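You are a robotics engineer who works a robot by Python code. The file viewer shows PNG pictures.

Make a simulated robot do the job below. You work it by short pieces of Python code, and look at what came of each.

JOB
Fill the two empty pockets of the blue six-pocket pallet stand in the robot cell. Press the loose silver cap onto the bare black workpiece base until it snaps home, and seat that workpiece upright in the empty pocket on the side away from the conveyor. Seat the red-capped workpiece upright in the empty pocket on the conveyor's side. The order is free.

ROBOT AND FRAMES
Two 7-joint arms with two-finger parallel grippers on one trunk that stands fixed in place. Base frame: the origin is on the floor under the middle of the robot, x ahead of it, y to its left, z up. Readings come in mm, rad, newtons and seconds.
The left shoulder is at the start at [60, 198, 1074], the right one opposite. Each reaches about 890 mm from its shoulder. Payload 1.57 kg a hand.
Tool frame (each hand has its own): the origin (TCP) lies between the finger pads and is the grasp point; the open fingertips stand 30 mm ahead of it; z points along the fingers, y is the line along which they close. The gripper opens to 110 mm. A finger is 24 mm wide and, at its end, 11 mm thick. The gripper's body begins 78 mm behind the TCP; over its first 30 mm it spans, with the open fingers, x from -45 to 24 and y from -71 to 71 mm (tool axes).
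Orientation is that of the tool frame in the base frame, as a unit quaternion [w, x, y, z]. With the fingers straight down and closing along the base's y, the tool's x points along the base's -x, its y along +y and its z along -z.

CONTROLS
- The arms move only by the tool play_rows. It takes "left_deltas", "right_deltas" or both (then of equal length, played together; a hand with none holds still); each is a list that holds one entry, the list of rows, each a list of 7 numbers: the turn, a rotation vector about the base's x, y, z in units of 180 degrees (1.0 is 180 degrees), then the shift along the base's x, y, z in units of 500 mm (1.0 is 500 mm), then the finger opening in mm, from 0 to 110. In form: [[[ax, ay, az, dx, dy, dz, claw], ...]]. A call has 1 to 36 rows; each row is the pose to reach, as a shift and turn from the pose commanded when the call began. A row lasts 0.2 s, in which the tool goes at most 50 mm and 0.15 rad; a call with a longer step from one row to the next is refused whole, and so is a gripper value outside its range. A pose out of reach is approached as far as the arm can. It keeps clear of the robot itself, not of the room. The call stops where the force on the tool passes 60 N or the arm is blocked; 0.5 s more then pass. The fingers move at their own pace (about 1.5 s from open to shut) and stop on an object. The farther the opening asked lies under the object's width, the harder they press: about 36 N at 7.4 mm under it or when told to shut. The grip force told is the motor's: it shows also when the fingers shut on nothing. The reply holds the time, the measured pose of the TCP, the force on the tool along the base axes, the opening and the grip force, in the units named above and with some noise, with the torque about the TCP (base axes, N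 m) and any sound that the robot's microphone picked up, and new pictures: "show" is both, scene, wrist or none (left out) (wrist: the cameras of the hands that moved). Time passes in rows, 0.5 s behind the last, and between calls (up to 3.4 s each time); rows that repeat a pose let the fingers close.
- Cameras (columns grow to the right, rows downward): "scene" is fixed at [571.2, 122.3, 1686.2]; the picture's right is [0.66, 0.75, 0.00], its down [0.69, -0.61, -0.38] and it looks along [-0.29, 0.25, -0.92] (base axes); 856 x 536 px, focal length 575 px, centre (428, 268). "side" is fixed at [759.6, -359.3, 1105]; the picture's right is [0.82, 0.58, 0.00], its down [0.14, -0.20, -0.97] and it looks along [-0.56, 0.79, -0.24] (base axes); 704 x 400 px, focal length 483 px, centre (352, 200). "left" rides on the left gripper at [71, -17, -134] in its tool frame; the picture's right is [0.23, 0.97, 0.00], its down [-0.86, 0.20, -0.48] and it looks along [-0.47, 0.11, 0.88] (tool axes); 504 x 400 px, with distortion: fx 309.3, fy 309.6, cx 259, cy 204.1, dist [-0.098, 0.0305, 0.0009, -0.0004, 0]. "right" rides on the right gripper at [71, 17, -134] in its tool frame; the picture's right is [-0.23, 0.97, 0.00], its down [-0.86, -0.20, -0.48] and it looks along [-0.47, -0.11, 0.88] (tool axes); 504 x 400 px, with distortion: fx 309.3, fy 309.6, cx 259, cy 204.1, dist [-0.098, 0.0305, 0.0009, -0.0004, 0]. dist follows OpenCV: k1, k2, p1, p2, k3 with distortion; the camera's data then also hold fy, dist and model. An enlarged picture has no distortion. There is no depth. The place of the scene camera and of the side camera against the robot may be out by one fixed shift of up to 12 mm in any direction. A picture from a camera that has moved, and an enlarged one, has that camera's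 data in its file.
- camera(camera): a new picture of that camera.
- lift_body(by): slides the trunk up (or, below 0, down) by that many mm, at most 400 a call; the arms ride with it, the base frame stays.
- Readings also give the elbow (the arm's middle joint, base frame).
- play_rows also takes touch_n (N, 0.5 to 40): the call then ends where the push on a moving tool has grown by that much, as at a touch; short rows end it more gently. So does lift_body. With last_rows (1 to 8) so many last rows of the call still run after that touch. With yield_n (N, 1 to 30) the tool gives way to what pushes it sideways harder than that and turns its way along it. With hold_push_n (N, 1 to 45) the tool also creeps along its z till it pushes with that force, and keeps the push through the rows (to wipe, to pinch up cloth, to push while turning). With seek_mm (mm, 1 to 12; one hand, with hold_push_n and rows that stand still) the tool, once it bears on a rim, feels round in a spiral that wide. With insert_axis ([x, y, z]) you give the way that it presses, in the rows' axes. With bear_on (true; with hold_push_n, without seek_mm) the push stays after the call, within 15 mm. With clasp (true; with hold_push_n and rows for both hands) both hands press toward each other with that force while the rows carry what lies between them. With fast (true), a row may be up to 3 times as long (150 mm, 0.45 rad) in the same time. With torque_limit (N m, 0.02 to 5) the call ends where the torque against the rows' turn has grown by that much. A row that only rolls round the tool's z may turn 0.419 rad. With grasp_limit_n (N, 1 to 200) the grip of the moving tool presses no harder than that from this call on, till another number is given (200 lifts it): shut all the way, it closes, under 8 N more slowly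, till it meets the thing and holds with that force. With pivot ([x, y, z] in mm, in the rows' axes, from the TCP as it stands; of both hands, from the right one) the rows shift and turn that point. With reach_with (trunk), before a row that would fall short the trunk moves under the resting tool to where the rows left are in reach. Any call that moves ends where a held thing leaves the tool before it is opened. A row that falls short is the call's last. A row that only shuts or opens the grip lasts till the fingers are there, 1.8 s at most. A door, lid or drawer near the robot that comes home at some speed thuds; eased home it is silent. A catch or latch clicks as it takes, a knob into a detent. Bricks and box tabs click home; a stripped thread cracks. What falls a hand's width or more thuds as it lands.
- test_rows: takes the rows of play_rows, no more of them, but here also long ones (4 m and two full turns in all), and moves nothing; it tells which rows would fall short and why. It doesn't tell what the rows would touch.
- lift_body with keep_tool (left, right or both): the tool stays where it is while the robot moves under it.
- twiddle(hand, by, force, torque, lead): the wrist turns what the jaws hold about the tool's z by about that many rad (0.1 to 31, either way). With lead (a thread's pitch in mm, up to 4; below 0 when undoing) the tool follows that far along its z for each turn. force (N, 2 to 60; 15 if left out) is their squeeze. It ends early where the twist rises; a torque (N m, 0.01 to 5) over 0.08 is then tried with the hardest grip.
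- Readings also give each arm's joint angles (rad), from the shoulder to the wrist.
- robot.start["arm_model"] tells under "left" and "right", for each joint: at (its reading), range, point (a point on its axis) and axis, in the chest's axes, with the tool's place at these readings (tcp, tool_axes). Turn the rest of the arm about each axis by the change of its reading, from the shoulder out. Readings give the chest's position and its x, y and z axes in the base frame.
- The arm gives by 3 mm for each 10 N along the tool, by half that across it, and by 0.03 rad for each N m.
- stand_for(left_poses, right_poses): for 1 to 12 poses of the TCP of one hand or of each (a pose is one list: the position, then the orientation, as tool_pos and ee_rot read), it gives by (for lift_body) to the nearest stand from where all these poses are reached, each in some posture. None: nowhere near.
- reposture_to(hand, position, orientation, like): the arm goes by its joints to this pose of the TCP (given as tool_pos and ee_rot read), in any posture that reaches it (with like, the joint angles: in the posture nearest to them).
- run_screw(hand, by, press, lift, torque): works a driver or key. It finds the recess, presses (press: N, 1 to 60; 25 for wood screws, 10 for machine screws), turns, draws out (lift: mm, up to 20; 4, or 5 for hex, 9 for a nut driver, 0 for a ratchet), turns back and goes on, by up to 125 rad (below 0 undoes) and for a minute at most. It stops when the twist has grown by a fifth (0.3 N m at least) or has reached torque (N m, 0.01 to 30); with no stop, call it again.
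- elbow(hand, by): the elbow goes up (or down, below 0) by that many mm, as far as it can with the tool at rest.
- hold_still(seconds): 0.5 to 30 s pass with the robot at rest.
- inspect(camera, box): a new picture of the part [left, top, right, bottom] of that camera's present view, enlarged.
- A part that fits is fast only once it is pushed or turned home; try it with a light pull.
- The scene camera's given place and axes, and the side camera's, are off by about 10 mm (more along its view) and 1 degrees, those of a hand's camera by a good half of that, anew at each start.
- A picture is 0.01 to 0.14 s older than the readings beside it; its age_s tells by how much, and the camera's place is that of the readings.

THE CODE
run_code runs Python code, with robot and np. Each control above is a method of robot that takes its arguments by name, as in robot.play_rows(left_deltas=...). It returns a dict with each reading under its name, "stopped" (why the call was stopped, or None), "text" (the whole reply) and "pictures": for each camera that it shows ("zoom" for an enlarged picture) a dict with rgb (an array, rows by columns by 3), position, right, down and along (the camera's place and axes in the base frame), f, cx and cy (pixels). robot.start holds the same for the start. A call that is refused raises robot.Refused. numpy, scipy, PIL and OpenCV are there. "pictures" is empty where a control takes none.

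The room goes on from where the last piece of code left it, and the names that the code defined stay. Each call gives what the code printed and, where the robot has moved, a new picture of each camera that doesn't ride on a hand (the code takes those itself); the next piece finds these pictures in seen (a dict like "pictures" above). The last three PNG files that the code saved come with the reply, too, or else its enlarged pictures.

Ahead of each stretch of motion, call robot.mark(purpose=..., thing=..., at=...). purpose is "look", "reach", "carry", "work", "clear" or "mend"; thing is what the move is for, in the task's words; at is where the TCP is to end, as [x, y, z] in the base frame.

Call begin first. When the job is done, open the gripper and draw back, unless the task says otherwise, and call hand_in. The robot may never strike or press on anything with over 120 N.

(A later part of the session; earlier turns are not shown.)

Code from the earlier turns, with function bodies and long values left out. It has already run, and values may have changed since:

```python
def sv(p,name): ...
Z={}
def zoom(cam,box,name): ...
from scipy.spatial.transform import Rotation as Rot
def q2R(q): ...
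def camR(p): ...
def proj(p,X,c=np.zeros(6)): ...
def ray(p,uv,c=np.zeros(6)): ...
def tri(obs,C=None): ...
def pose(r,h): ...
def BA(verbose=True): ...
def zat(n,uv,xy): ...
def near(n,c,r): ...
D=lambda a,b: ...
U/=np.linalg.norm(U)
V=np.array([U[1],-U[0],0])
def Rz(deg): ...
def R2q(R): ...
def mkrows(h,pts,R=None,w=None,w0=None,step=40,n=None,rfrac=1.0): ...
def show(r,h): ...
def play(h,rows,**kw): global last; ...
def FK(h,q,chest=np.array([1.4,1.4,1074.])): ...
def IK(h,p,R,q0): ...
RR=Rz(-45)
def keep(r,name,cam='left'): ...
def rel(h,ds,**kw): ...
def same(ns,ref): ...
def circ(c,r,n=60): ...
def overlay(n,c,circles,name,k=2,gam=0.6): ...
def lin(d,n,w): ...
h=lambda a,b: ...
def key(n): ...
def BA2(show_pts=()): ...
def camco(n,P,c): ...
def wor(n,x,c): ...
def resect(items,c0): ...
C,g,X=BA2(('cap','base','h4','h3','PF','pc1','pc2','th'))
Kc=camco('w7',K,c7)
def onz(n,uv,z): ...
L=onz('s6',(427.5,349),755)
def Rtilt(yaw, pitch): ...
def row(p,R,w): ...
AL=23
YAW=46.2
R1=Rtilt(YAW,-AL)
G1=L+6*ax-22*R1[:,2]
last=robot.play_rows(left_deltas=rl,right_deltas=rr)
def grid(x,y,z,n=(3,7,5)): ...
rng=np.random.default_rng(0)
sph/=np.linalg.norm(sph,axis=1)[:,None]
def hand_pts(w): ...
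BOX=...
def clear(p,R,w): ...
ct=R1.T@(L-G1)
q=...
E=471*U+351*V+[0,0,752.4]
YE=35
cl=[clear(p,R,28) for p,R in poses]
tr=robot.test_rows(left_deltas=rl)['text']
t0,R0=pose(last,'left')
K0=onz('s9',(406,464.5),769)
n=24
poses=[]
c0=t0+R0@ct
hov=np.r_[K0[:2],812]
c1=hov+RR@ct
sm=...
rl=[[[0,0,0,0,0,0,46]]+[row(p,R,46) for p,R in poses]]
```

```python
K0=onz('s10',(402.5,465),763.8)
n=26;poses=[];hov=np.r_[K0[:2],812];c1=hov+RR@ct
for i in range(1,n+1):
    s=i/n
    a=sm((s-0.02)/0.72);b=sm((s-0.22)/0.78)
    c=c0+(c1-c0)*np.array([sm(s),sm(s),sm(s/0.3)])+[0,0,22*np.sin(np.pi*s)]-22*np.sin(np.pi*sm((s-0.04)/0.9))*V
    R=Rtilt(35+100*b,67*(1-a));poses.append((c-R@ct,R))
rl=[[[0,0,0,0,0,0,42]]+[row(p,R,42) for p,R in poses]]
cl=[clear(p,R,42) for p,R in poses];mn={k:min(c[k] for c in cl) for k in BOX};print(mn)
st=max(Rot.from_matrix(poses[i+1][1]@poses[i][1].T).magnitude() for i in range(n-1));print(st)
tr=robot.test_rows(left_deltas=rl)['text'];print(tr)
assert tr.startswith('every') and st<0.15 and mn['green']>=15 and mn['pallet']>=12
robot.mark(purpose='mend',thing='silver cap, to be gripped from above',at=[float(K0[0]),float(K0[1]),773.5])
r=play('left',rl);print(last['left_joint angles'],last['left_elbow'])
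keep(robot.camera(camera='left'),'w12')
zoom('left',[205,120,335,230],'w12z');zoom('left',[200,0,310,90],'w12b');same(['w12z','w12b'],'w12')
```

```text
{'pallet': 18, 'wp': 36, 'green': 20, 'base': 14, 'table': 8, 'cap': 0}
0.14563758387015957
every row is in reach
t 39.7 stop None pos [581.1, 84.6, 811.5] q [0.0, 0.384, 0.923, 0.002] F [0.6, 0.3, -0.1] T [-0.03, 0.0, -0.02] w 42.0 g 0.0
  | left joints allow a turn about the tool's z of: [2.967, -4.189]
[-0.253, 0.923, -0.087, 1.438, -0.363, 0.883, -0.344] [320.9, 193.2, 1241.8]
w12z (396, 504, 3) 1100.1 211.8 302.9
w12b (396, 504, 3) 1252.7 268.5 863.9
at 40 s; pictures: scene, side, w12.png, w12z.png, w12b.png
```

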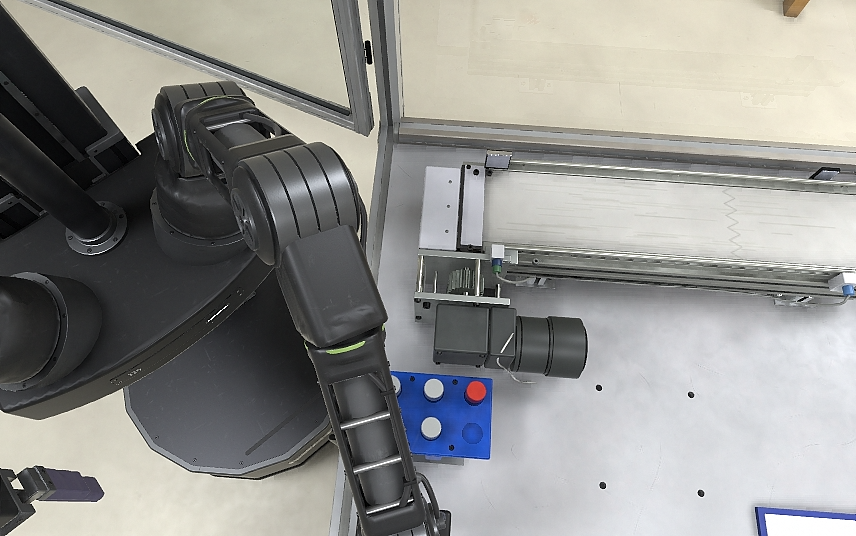

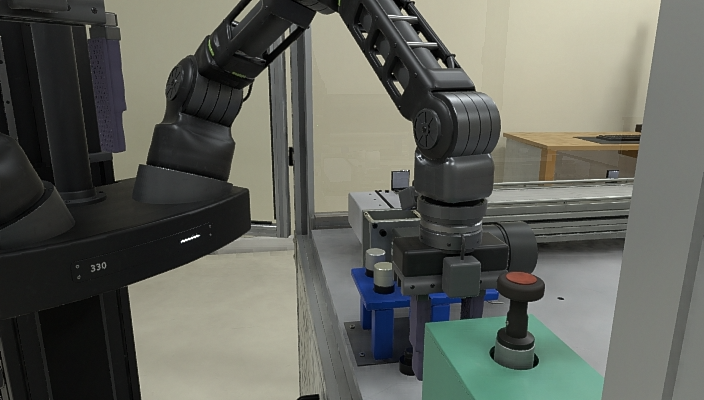

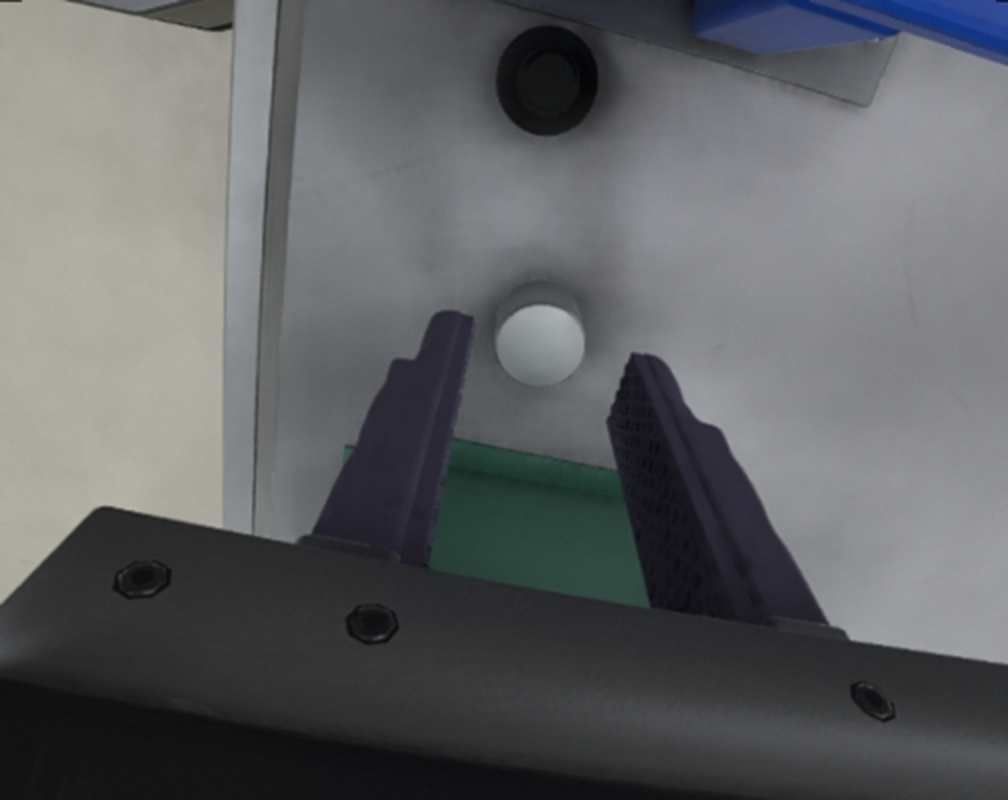

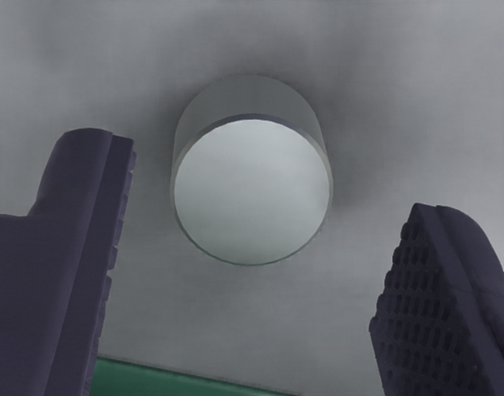

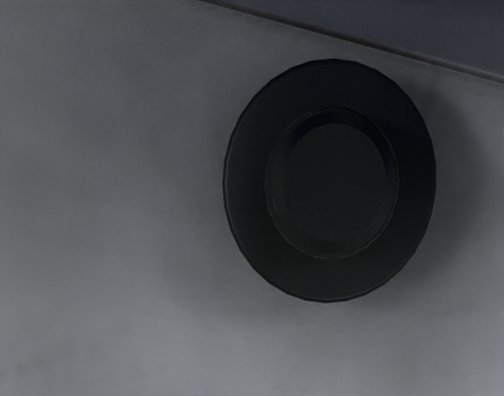

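```python
c12=resect([('w12b',X['base'],(334,183)),('w12',X['pc2'],h(867,105.5)),('w12z',K0,(251.5,193))],C['left'])
now=wor('w12',Kc,c12);dl=K0-now;print(now,K0,dl)
assert np.linalg.norm(dl[:2])<3 and -40<dl[2]<-34
dl[2]-=1.5
rows=rel('left',[dl],w=38,w0=42,n=4)
rows[0].append(rows[0][-1][:6]+[0])
robot.mark(purpose='reach',thing='loose silver cap',at=[float(K0[0]),float(K0[1]),773.5])
r=play('left',rows)
keep(robot.camera(camera='left'),'w13')
zoom('left',[205,120,335,230],'w13z');zoom('left',[220,0,330,90],'w13b');same(['w13z','w13b'],'w13')
overlay('w13b',C['left'],[],'w13b',k=1,gam=0.5)
```

```text
resid [-0.1 -0.1  0.  -0.2 -1.4 -0.  -0.7 -0.5 -0.2  1.6  1.  -0.1]
[581.74997513  85.16803365 800.23919659] [581.01269627  85.20648559 763.8       ] [ -0.73727886   0.03845194 -36.43919659]
t 42.1 stop None pos [579.5, 85.5, 773.7] q [0.002, 0.385, 0.923, 0.002] F [1.6, 1.2, 2.6] T [0.04, 0.0, -0.01] w 27.1 g 17.0
  | left joints allow a turn about the tool's z of: [2.967, -4.014]
w13z (396, 504, 3) 1100.1 211.8 302.9
w13b (396, 504, 3) 1248.1 183.8 862.2
at 42 s; pictures: scene, side, w13.png, w13z.png, w13b.png
```

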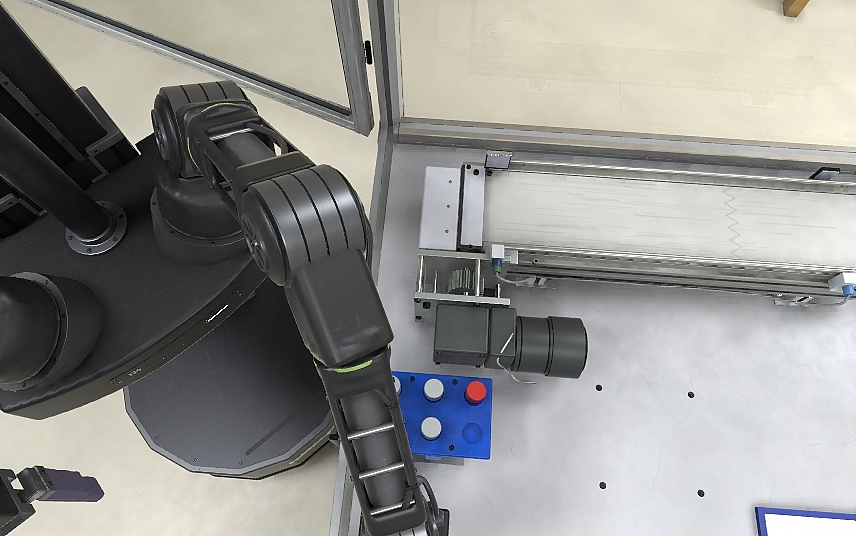

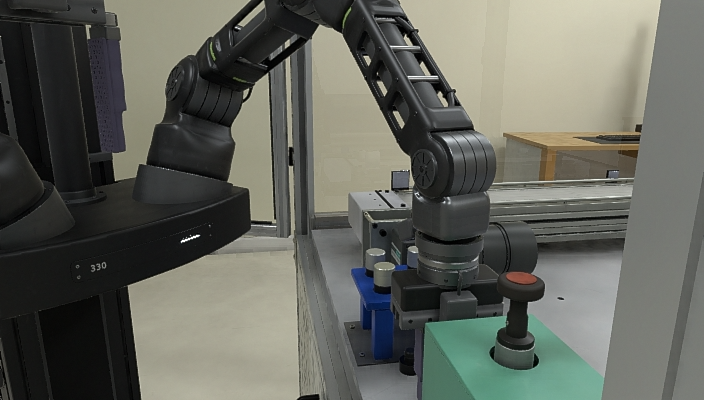

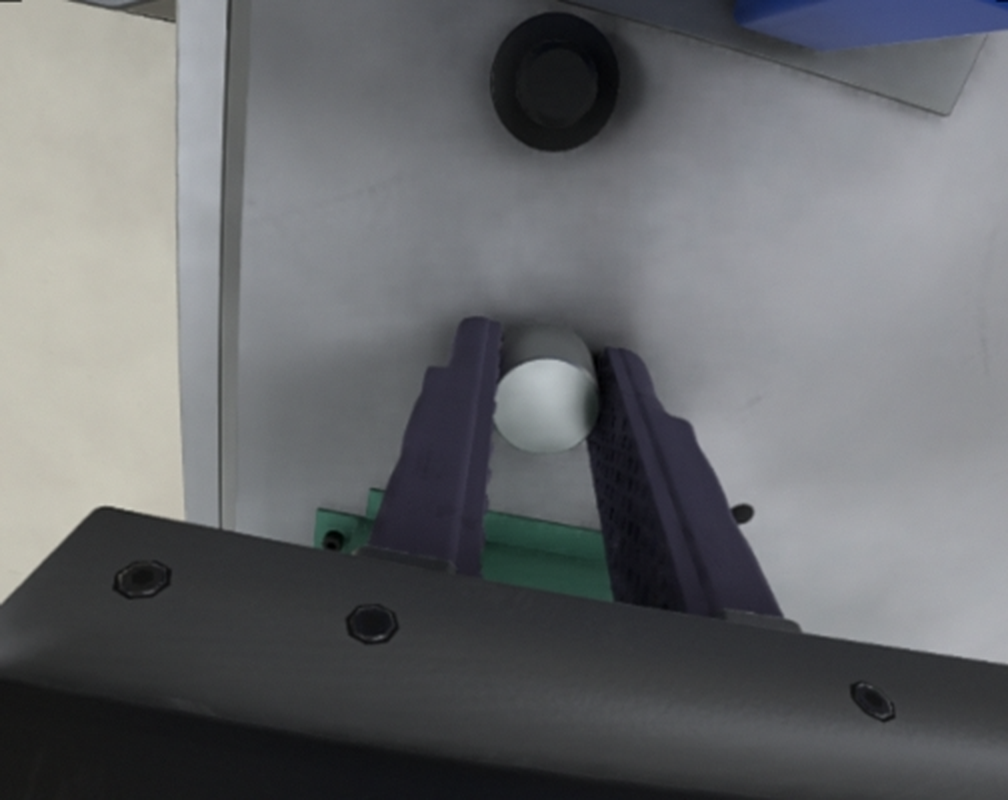

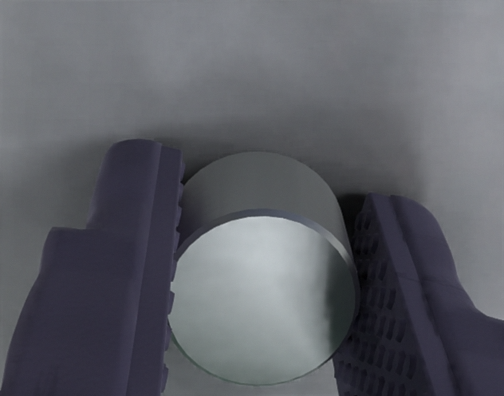

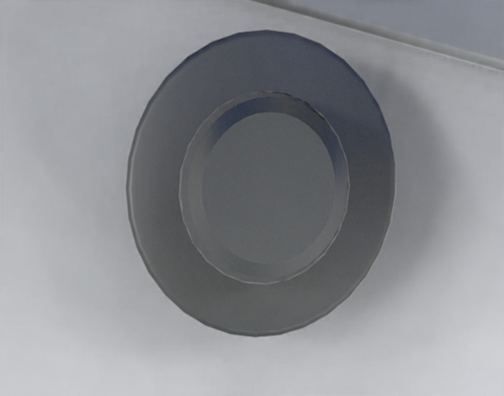

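```python
c13=resect([('w13b',X['base'],(269,189)),('w13',X['pc2'],h(947,115)),('w13',X['th'],h(742,513))],C['left'])
t,d=ray(Z['w13z'],(263,299),c13);K=t+d*(763.8-t[2])/d[2];print(K,K0);Kc=camco('w13',K,c13)
assert np.linalg.norm(K-K0)<1.5
dl=X['base']-K;dl[2]=32.5;print(dl)
t0,_=pose(last,'left')
rows=rel('left',[[0,0,40],[0,0,42],dl+[0,0,14],dl],w=0,n=11)
print((np.array(rows[0])[:,3:6]*500).round())
robot.mark(purpose='carry',thing='silver cap onto black workpiece base',at=[float(x) for x in t0+dl])
r=play('left',rows)
keep(robot.camera(camera='left'),'w14')
zoom('left',[205,120,335,230],'w14z');same(['w14z'],'w14')
zoom('side',[345,310,465,378],'d12')
```

```text
resid [-0.3 -0.4  0.4  0.1 -0.8 -1.   0.1 -0.2 -0.3 -0.1 -0.   0.6]
[580.77015038  85.300332   763.8       ] [581.01269627  85.20648559 763.8       ]
[-61.68181777  39.67764778  32.5       ]
[[ -0.   0.   2.]
 [ -0.   0.   9.]
 [ -1.   0.  19.]
 [ -5.   3.  31.]
 [-14.   9.  38.]
 [-26.  17.  41.]
 [-38.  24.  41.]
 [-48.  31.  40.]
 [-56.  36.  38.]
 [-61.  39.  35.]
 [-62.  40.  32.]]
t 44.9 stop None pos [517.2, 125.6, 805.7] q [-0.003, 0.384, 0.923, 0.0] F [-0.2, -0.3, 0.7] T [0.0, 0.03, -0.04] w 27.1 g 17.3
  | left joints allow a turn about the tool's z of: [3.142, -4.363]
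w14z (396, 504, 3) 1100.1 211.8 302.9
d12 (400, 704, 3) 2835.6 41.1 -644.8
at 45 s; pictures: scene, side, w14.png, w14z.png, d12.png
```

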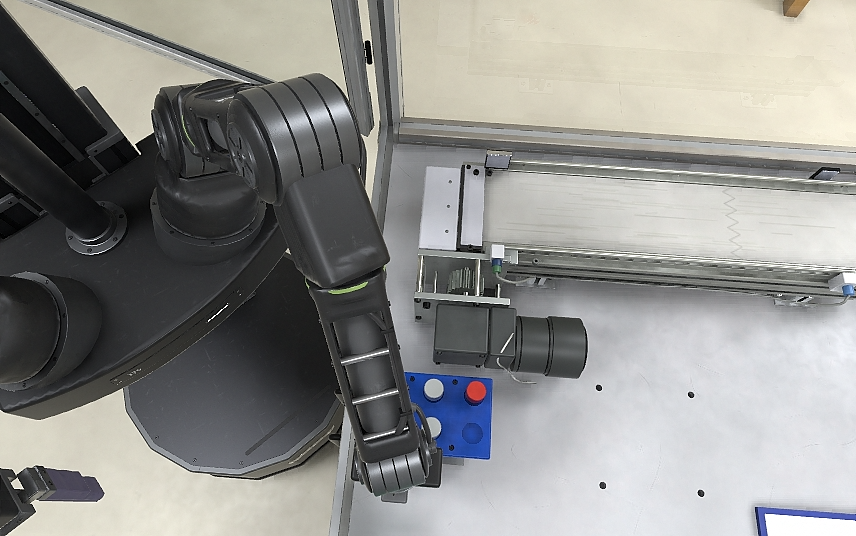

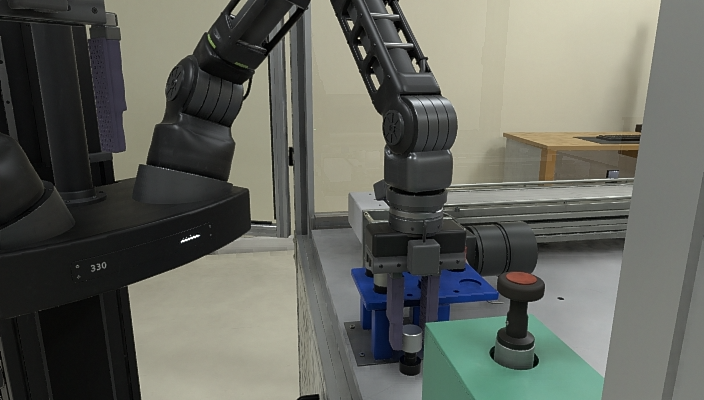

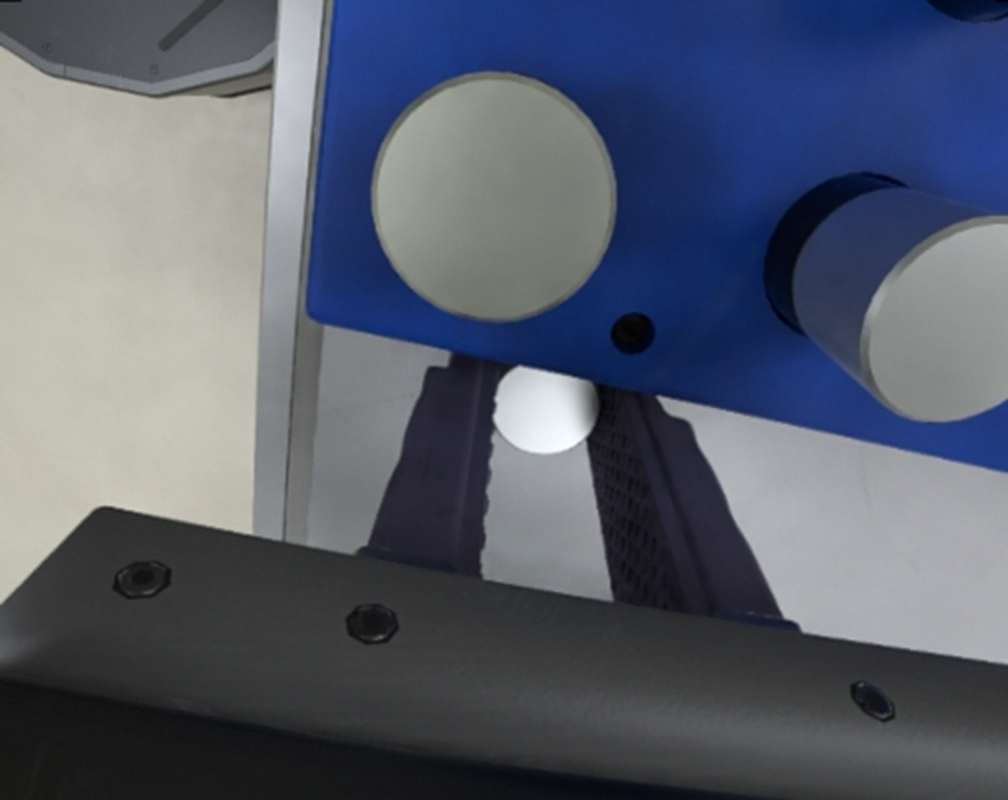

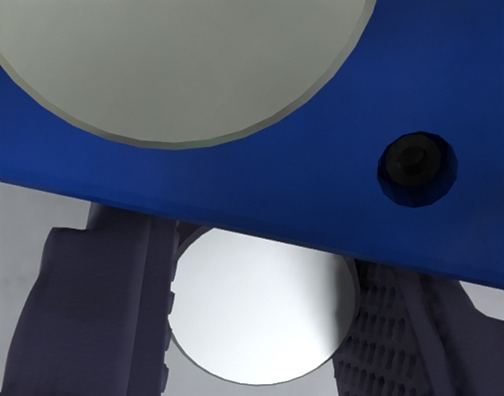

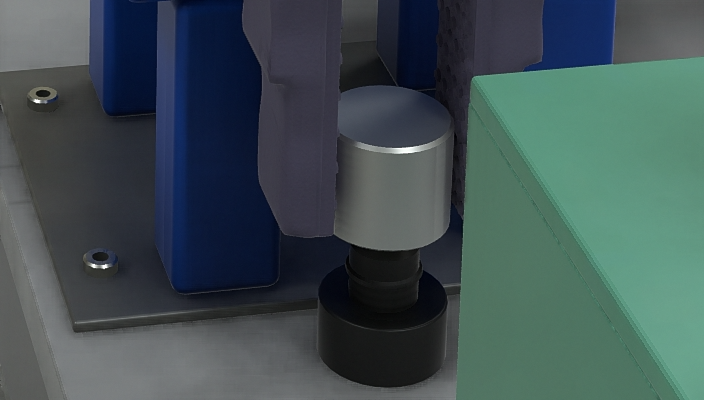

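```python
c14=resect([('w14z',X['h3'],(417,169.5)),('w14',X['C'],h(494,197))][:1],C['left'])
K1=wor('w14',Kc,c14);print('by hand cam',K1,'base',X['base'])
CC=dict(C);CC['left']=c14
K2=tri({'w14z':(263,299.5),'d12':(388.5,116.5)},CC);print('tri',K2,proj(Z['d12'],K2,C['side']),proj(Z['w14z'],K2,c14))
b=X['base'];Kb=np.r_[b[:2],K2[2]]
overlay('d12',C['side'],[(Kb-[0,0,0.8],14),(Kb-[0,0,22.7],14),(np.r_[b[:2],755],14),(np.r_[b[:2],741.5],14)],'o1')
overlay('w14',c14,[(X['C'],13.3),(X['D'],13.3),(X['h3'],4),(Kb,13.3)],'o2')
```

```text
resid [ 0.3  0.1 -0.   0.3 -0.8 -0.2  0.  -0.1]
by hand cam [519.65948472 125.50533409 794.60176081] base [519.08833261 124.97797978 769.22891068]
tri [518.61272725 125.96754629 796.8887871 ] [388.84289543 116.42785645] [262.52144899 299.25980851]
at 45 s; pictures: o1.png, o2.png
```

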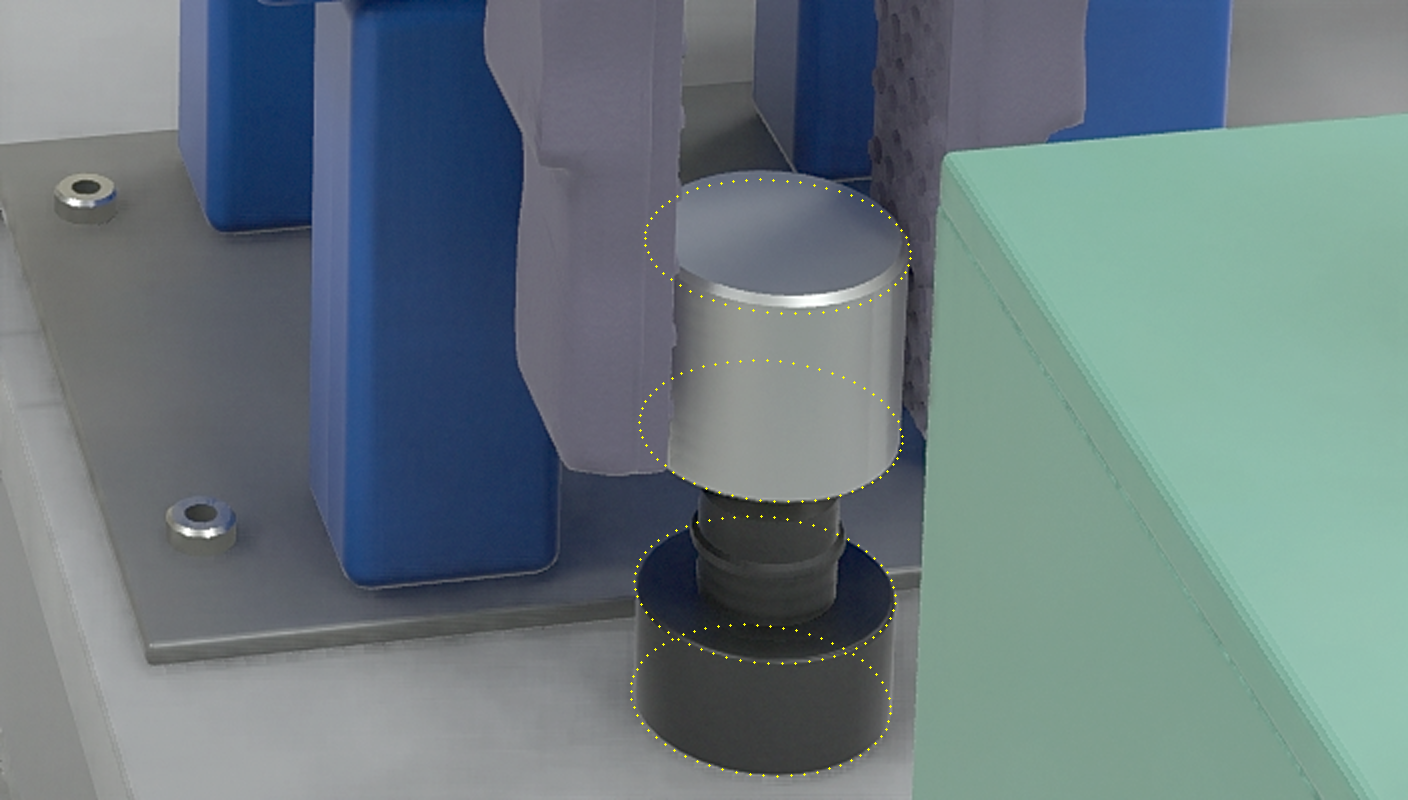

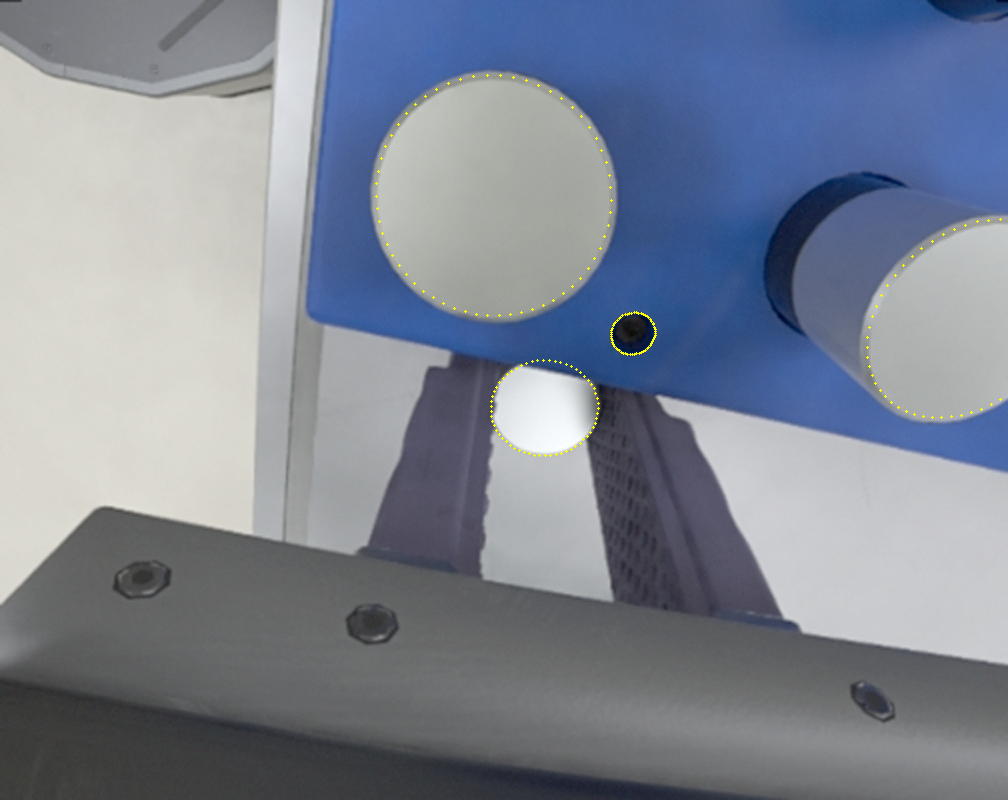

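```python
t0,_=pose(last,'left')
robot.mark(purpose='work',thing='press silver cap onto black workpiece base',at=[float(t0[0]),float(t0[1]),787.])
rows=[[[0,0,0,0.3/500,-0.7/500,-z/500,0] for z in np.arange(2,21,2.0).tolist()]]
r=play('left',rows,touch_n=5)
zoom('left',[205,120,335,230],'w15z')
zoom('side',[345,310,465,378],'d13')
```

```text
t 47.0 stop stopped in row 8 (left hand): the force on the tool changed by as much as was asked; the commanded pose now lies on the row's line, as far along as the tool got pos [519.5, 125.5, 793.2] q [-0.003, 0.384, 0.923, -0.001] F [-0.3, -0.3, -0.2] T [0.0, -0.02, -0.02] w 27.1 g 17.3
  | left joints allow a turn about the tool's z of: [3.142, -4.363]
  | stopped in row 8 (left hand): the force on the tool changed by as much as was asked; the commanded pose now lies on the row's line, as far along as the tool got
w15z (396, 504, 3) 1100.1 211.8 302.9
d13 (400, 704, 3) 2835.6 41.1 -644.8
at 47 s; pictures: scene, side, w15z.png, d13.png
```

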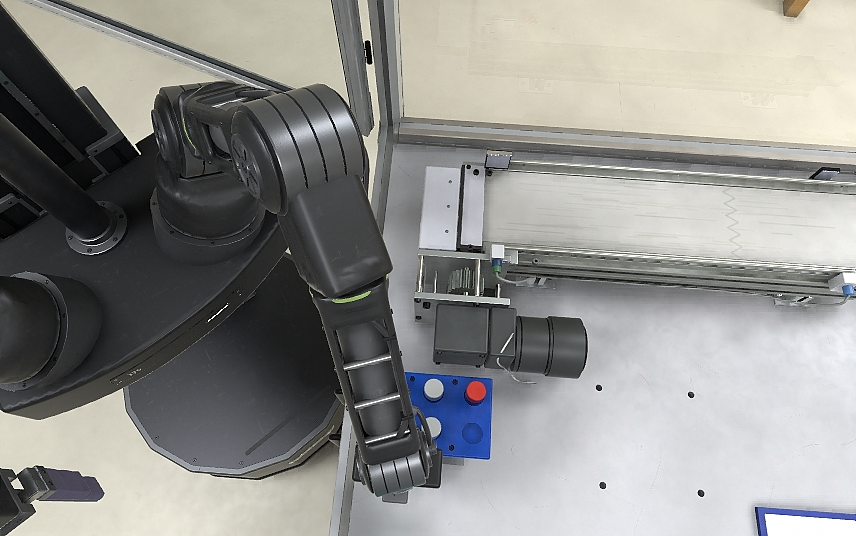

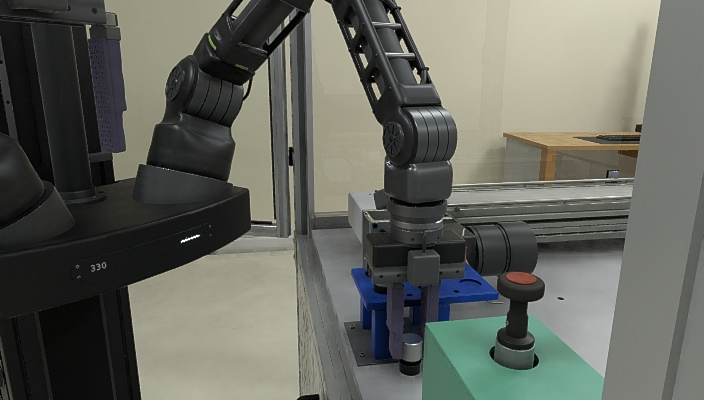

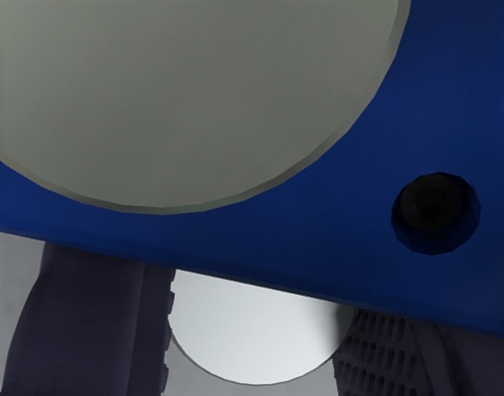

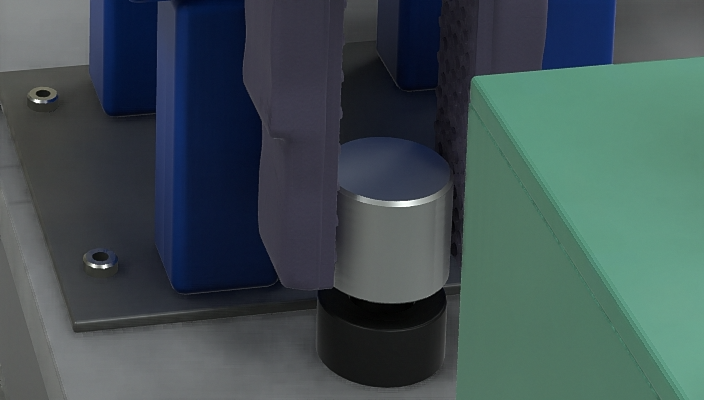

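```python
rows=[[[0,0,0,-0.3/500,-0.1/500,-z/500,0] for z in [0.5,1.5,3,5,7,9,11,13,15,16.5]]]
r=play('left',rows,touch_n=34,grasp_limit_n=200)
zoom('left',[205,120,335,230],'w16z')
zoom('side',[345,310,465,378],'d14')
```

```text
t 49.4 stop None pos [519.2, 124.2, 785.3] q [0.0, 0.384, 0.923, 0.001] F [-1.2, 2.0, 18.8] T [0.08, 0.0, 0.0] w 26.6 g 35.2
  | left joints allow a turn about the tool's z of: [3.142, -4.363]
  | heard: snap
w16z (396, 504, 3) 1100.1 211.8 302.9
d14 (400, 704, 3) 2835.6 41.1 -644.8
at 49 s; pictures: scene, side, w16z.png, d14.png
```

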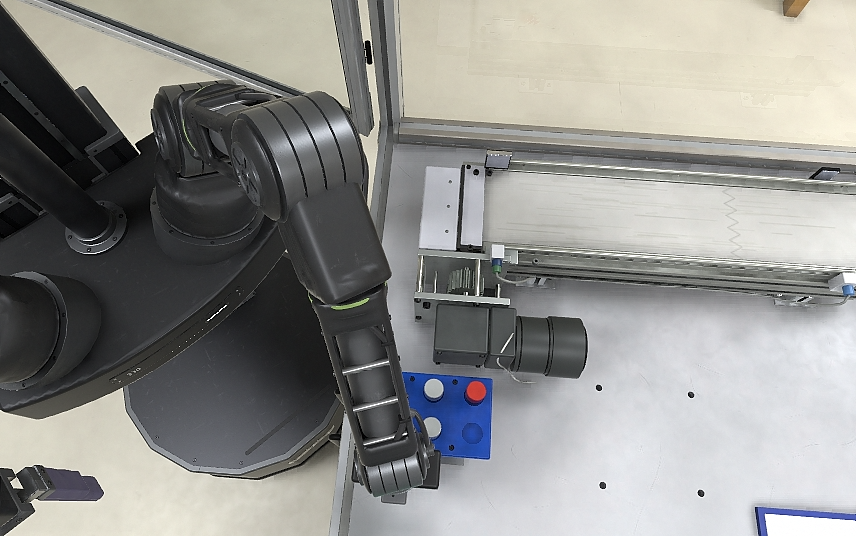

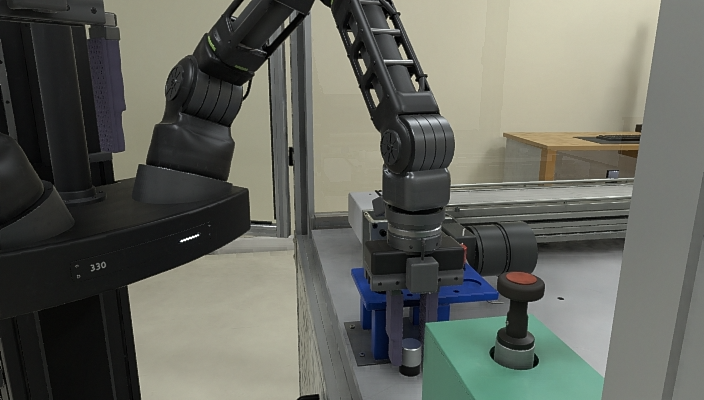

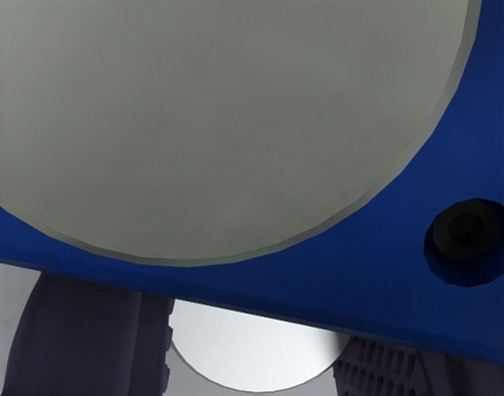

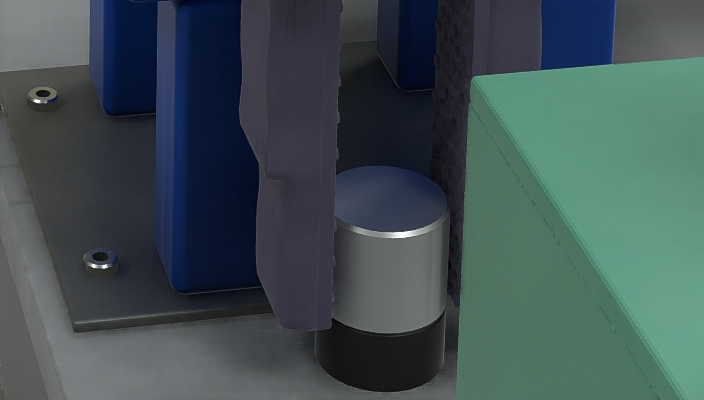

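```python
robot.mark(purpose='carry',thing='silver-capped workpiece to the pocket away from the conveyor',at=[float(X['PF'][0]),float(X['PF'][1]),868.])
rows=rel('left',[[0,0,20],2*V+[0,0,28]],w=0,n=4)
r=play('left',rows,grasp_limit_n=22)
zoom('left',[205,120,335,230],'w17z')
zoom('side',[345,310,465,378],'d15')
```

```text
t 50.8 stop None pos [520.1, 122.1, 805.1] q [0.0, 0.384, 0.923, 0.001] F [0.0, -0.1, -0.5] T [-0.02, -0.03, 0.0] w 27.4 g 22.0
  | left joints allow a turn about the tool's z of: [3.142, -4.363]
w17z (396, 504, 3) 1100.1 211.8 302.9
d15 (400, 704, 3) 2835.6 41.1 -644.8
at 51 s; pictures: scene, side, w17z.png, d15.png
```

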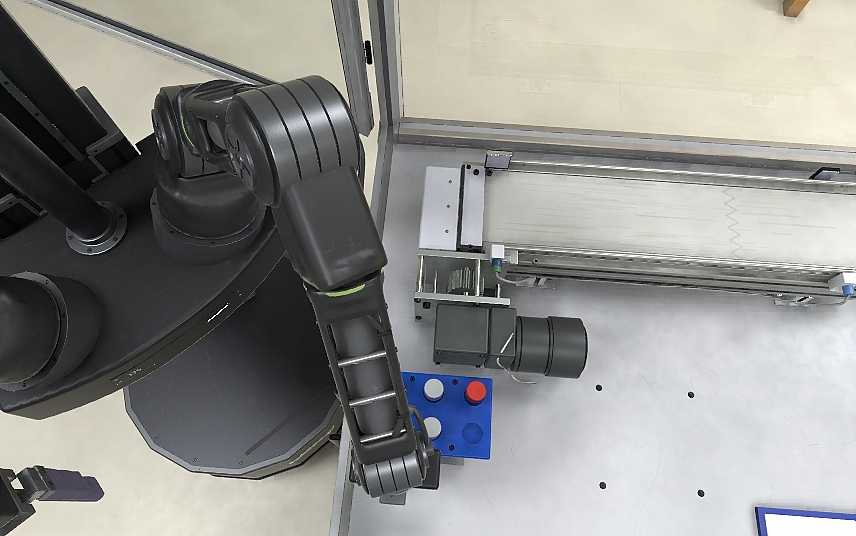

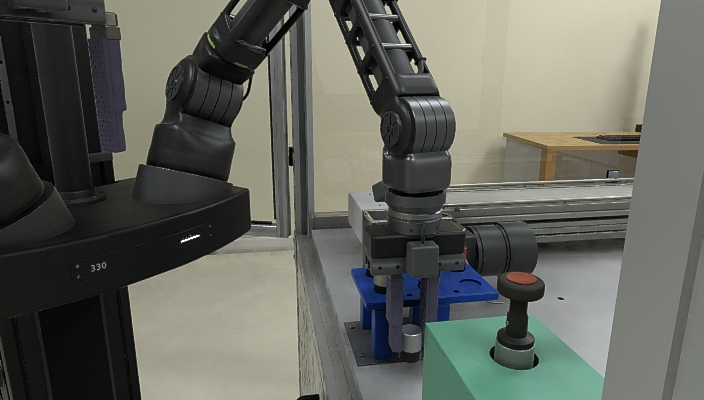

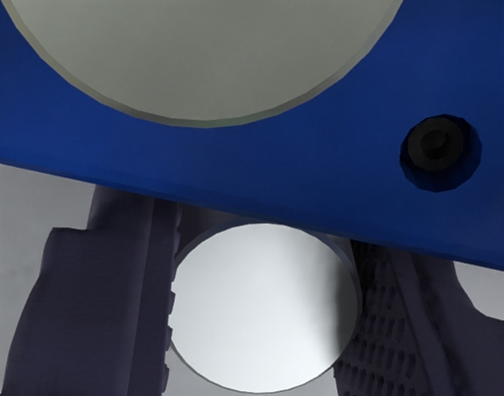

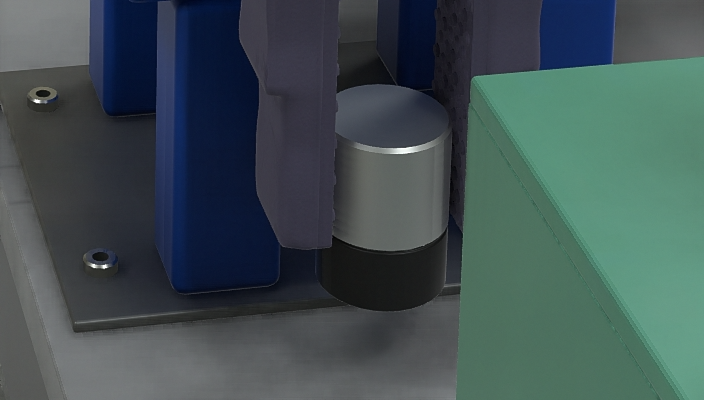

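```python
c17=resect([('w17z',X['h3'],(441,153))],C['left']);CC['left']=c17
K=tri({'w17z':(264,307),'d15':(386,115.5)},CC);print(K)
t0,_=pose(last,'left')
dl=np.r_[X['PF'][:2],828+10+37.2]-K;print(dl)
rows=rel('left',[10*V+[0,0,60],14*V+55*U+[0,0,115],dl+[0,0,55],dl],w=0,n=13)
for rw in rows[0]:
    k=K+np.array(rw[3:6])*500;print(round(k@U),round(k@V),round(k[2]-37.2),{a:b for a,b in clear(t0+np.array(rw[3:6])*500,RR,28).items() if a in('pallet','wp')})
    assert k@V>276 or k[2]-37.2>837
r=play('left',rows)
keep(robot.camera(camera='left'),'w18')
zoom('left',[205,120,335,230],'w18z');same(['w18z'],'w18')
zoom('side',[400,230,520,298],'d16')
```

```text
resid [ 0.3  0.1 -0.   0.1 -0.7 -0.1  0.  -0. ]
[519.39972521 123.21682338 798.63062794]
[ 30.69597689 112.21490738  76.56937206]
454 281 765 {'pallet': 12, 'wp': 32}
455 283 774 {'pallet': 13, 'wp': 33}
458 284 788 {'pallet': 17, 'wp': 35}
465 285 806 {'pallet': 18, 'wp': 36}
475 284 824 {'pallet': 20, 'wp': 37}
489 279 842 {'pallet': 31, 'wp': 32}
505 271 857 {'pallet': 43, 'wp': 25}
522 259 866 {'pallet': 53, 'wp': 22}
538 244 869 {'pallet': 55, 'wp': 21}
549 231 863 {'pallet': 49, 'wp': 15}
554 225 851 {'pallet': 37, 'wp': 3}
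555 223 841 {'pallet': 28, 'wp': 0}
555 223 838 {'pallet': 25, 'wp': 0}
t 54.5 stop None pos [550.9, 234.6, 882.2] q [0.0, 0.384, 0.923, 0.001] F [0.1, 0.3, -0.5] T [0.05, -0.03, -0.03] w 27.4 g 22.7
  | left joints allow a turn about the tool's z of: [2.618, -4.538]
w18z (396, 504, 3) 1100.1 211.8 302.9
d16 (400, 704, 3) 2835.6 -281.6 -175.5
at 55 s; pictures: scene, side, w18.png, w18z.png, d16.png
```

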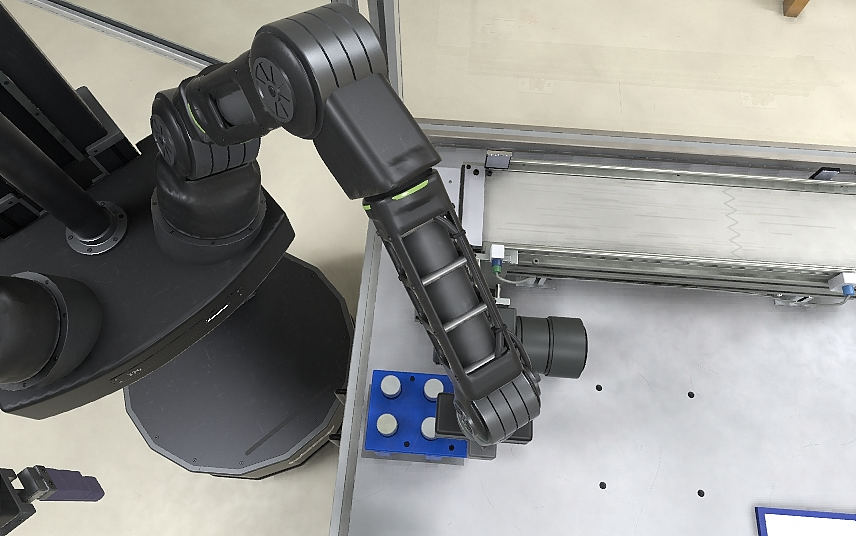

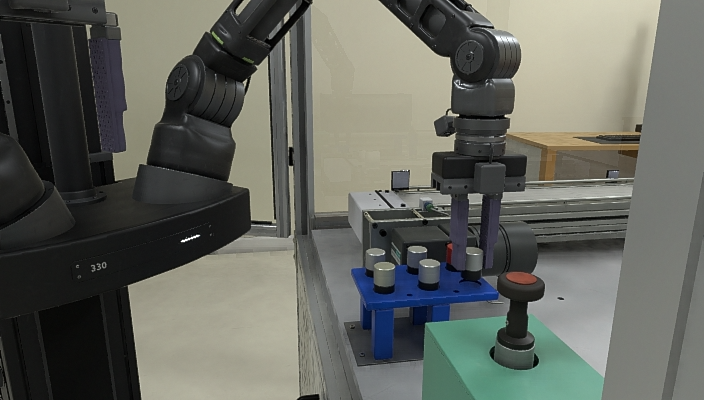

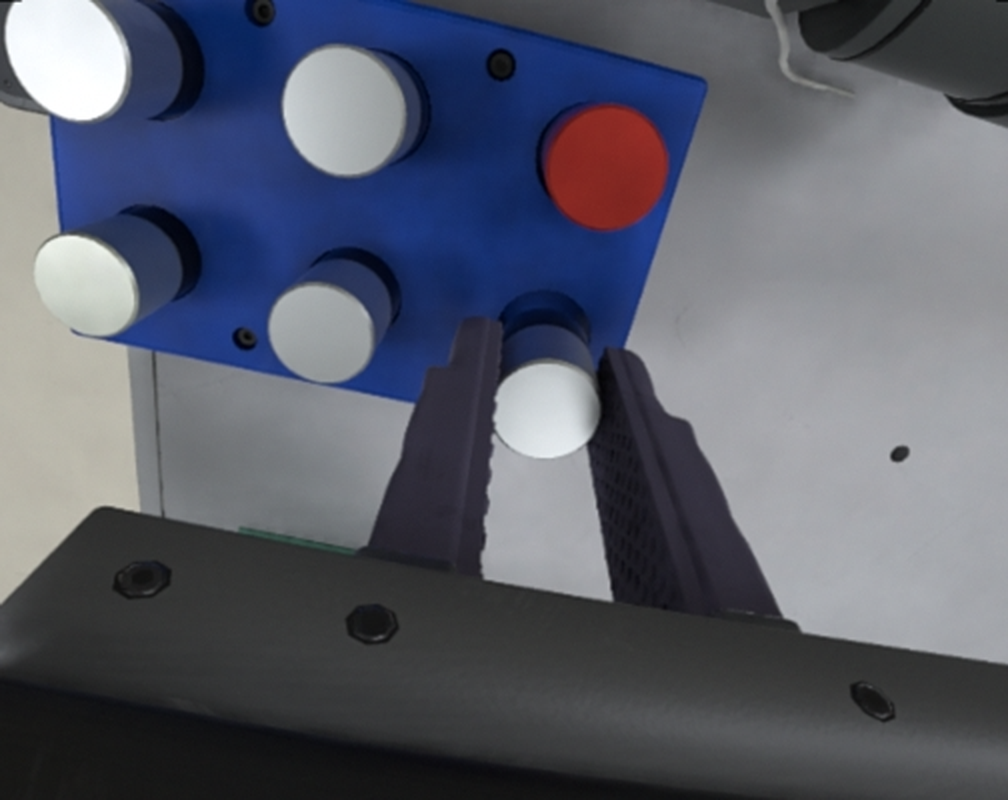

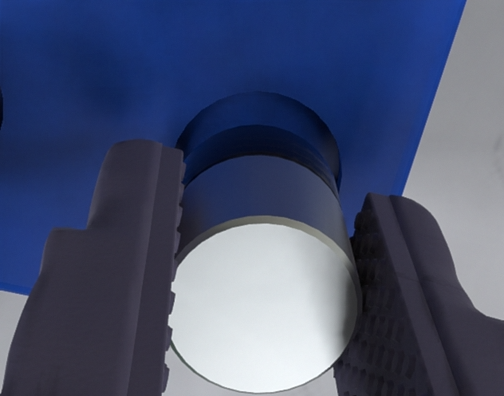

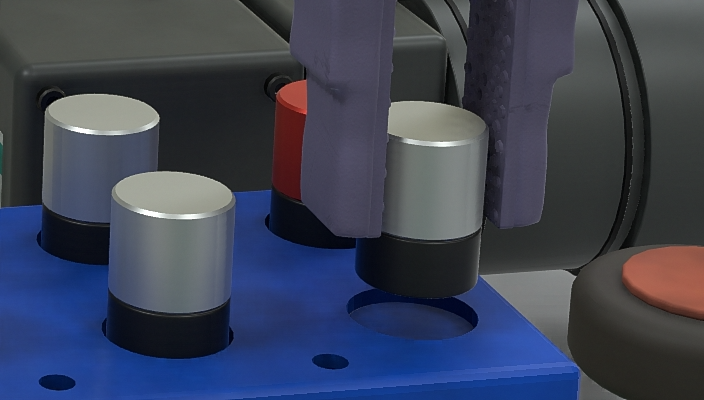

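```python
c18=resect([('w18',X[k],h(*uv)) for k,uv in {'h2':(500,65.5),'h3':(245,338),'B':(345,110.5),'D':(322,332.5),'C':(87,284.5)}.items()],C['left']);CC['left']=c18
K=tri({'w18z':(264,306),'d16':(426,121)},CC);print(K,X['PF']-K)
cs=[(X['PF'],15.1),(K,13.2),(K-[0,0,23],14),(K-[0,0,37],14)]
overlay('w18z',c18,cs,'o1');overlay('d16',C['side'],cs,'o2')
```

```text
resid [ 0.6  1.2 -0.2  0.9  0.9 -0.2  1.  -1.3 -0.8 -0.1 -0.7  1.2 -0.  -0.1
  0.6  0.2]
[550.63456712 234.38617269 876.14466166] [ -0.53886502   1.04555807 -48.18639324]
at 55 s; pictures: o1.png, o2.png
```

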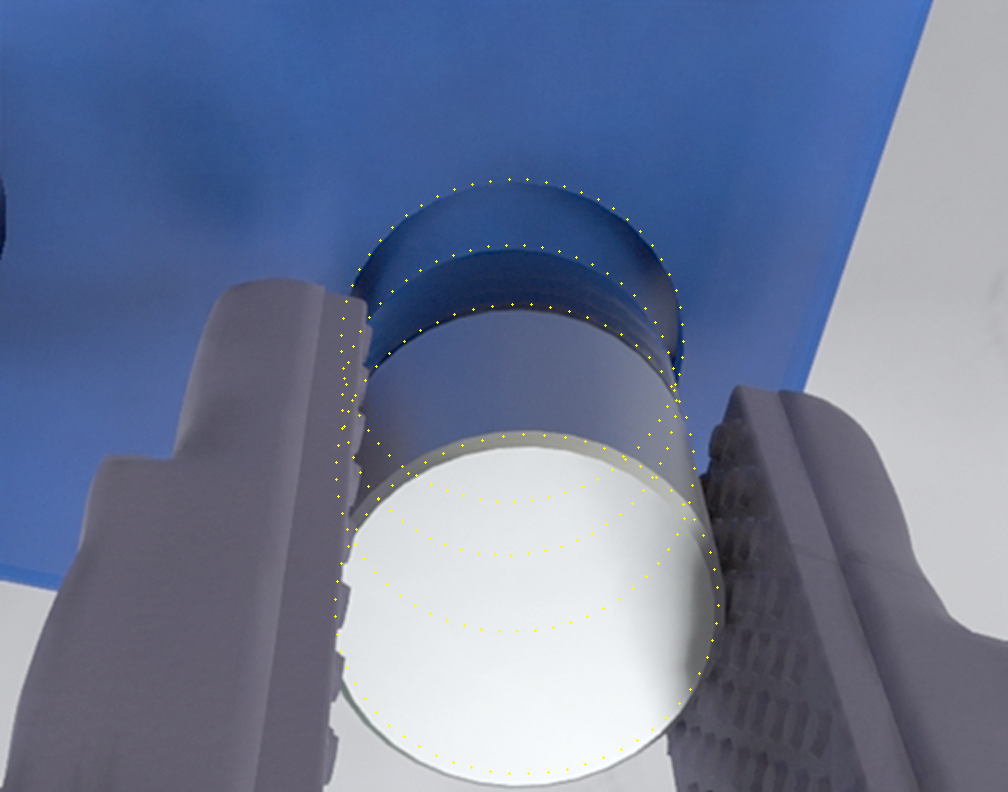

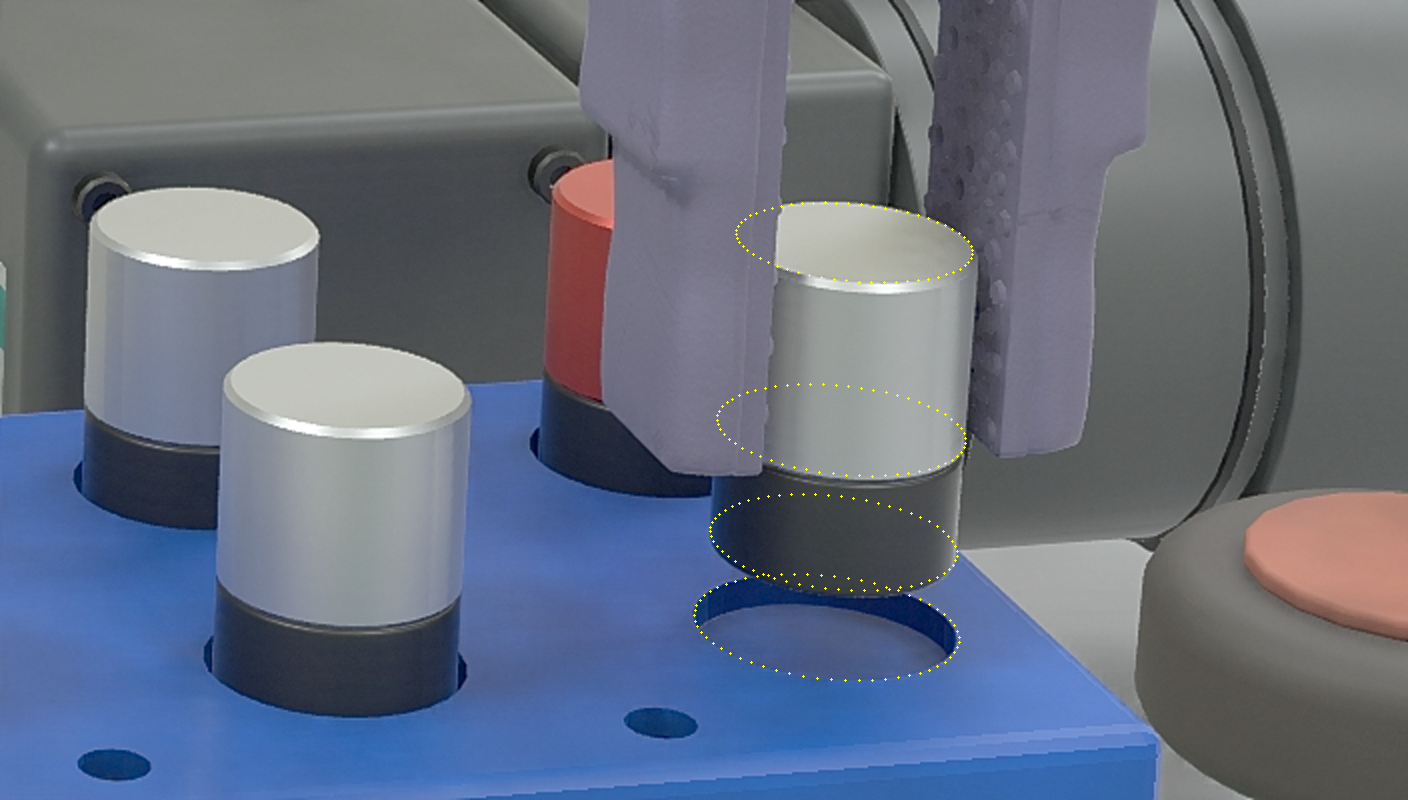

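```python
rows=[[[0,0,0,-1.0/500,0.9/500,-z/500,0] for z in [2,5,7.5,9.5,11,12.5,14,15.5,17,18]]]
r=play('left',rows,touch_n=3)
zoom('left',[205,120,335,230],'w19z')
zoom('side',[400,230,520,298],'d17')
```

```text
t 56.9 stop stopped in row 9 (left hand): the force on the tool changed by as much as was asked; the commanded pose now lies on the row's line, as far along as the tool got pos [549.3, 235.8, 867.2] q [0.001, 0.384, 0.923, 0.002] F [1.9, 0.3, -0.4] T [0.0, -0.06, 0.02] w 27.4 g 22.4
  | left joints allow a turn about the tool's z of: [2.618, -4.538]
  | stopped in row 9 (left hand): the force on the tool changed by as much as was asked; the commanded pose now lies on the row's line, as far along as the tool got
w19z (396, 504, 3) 1100.1 211.8 302.9
d17 (400, 704, 3) 2835.6 -281.6 -175.5
at 57 s; pictures: scene, side, w19z.png, d17.png
```

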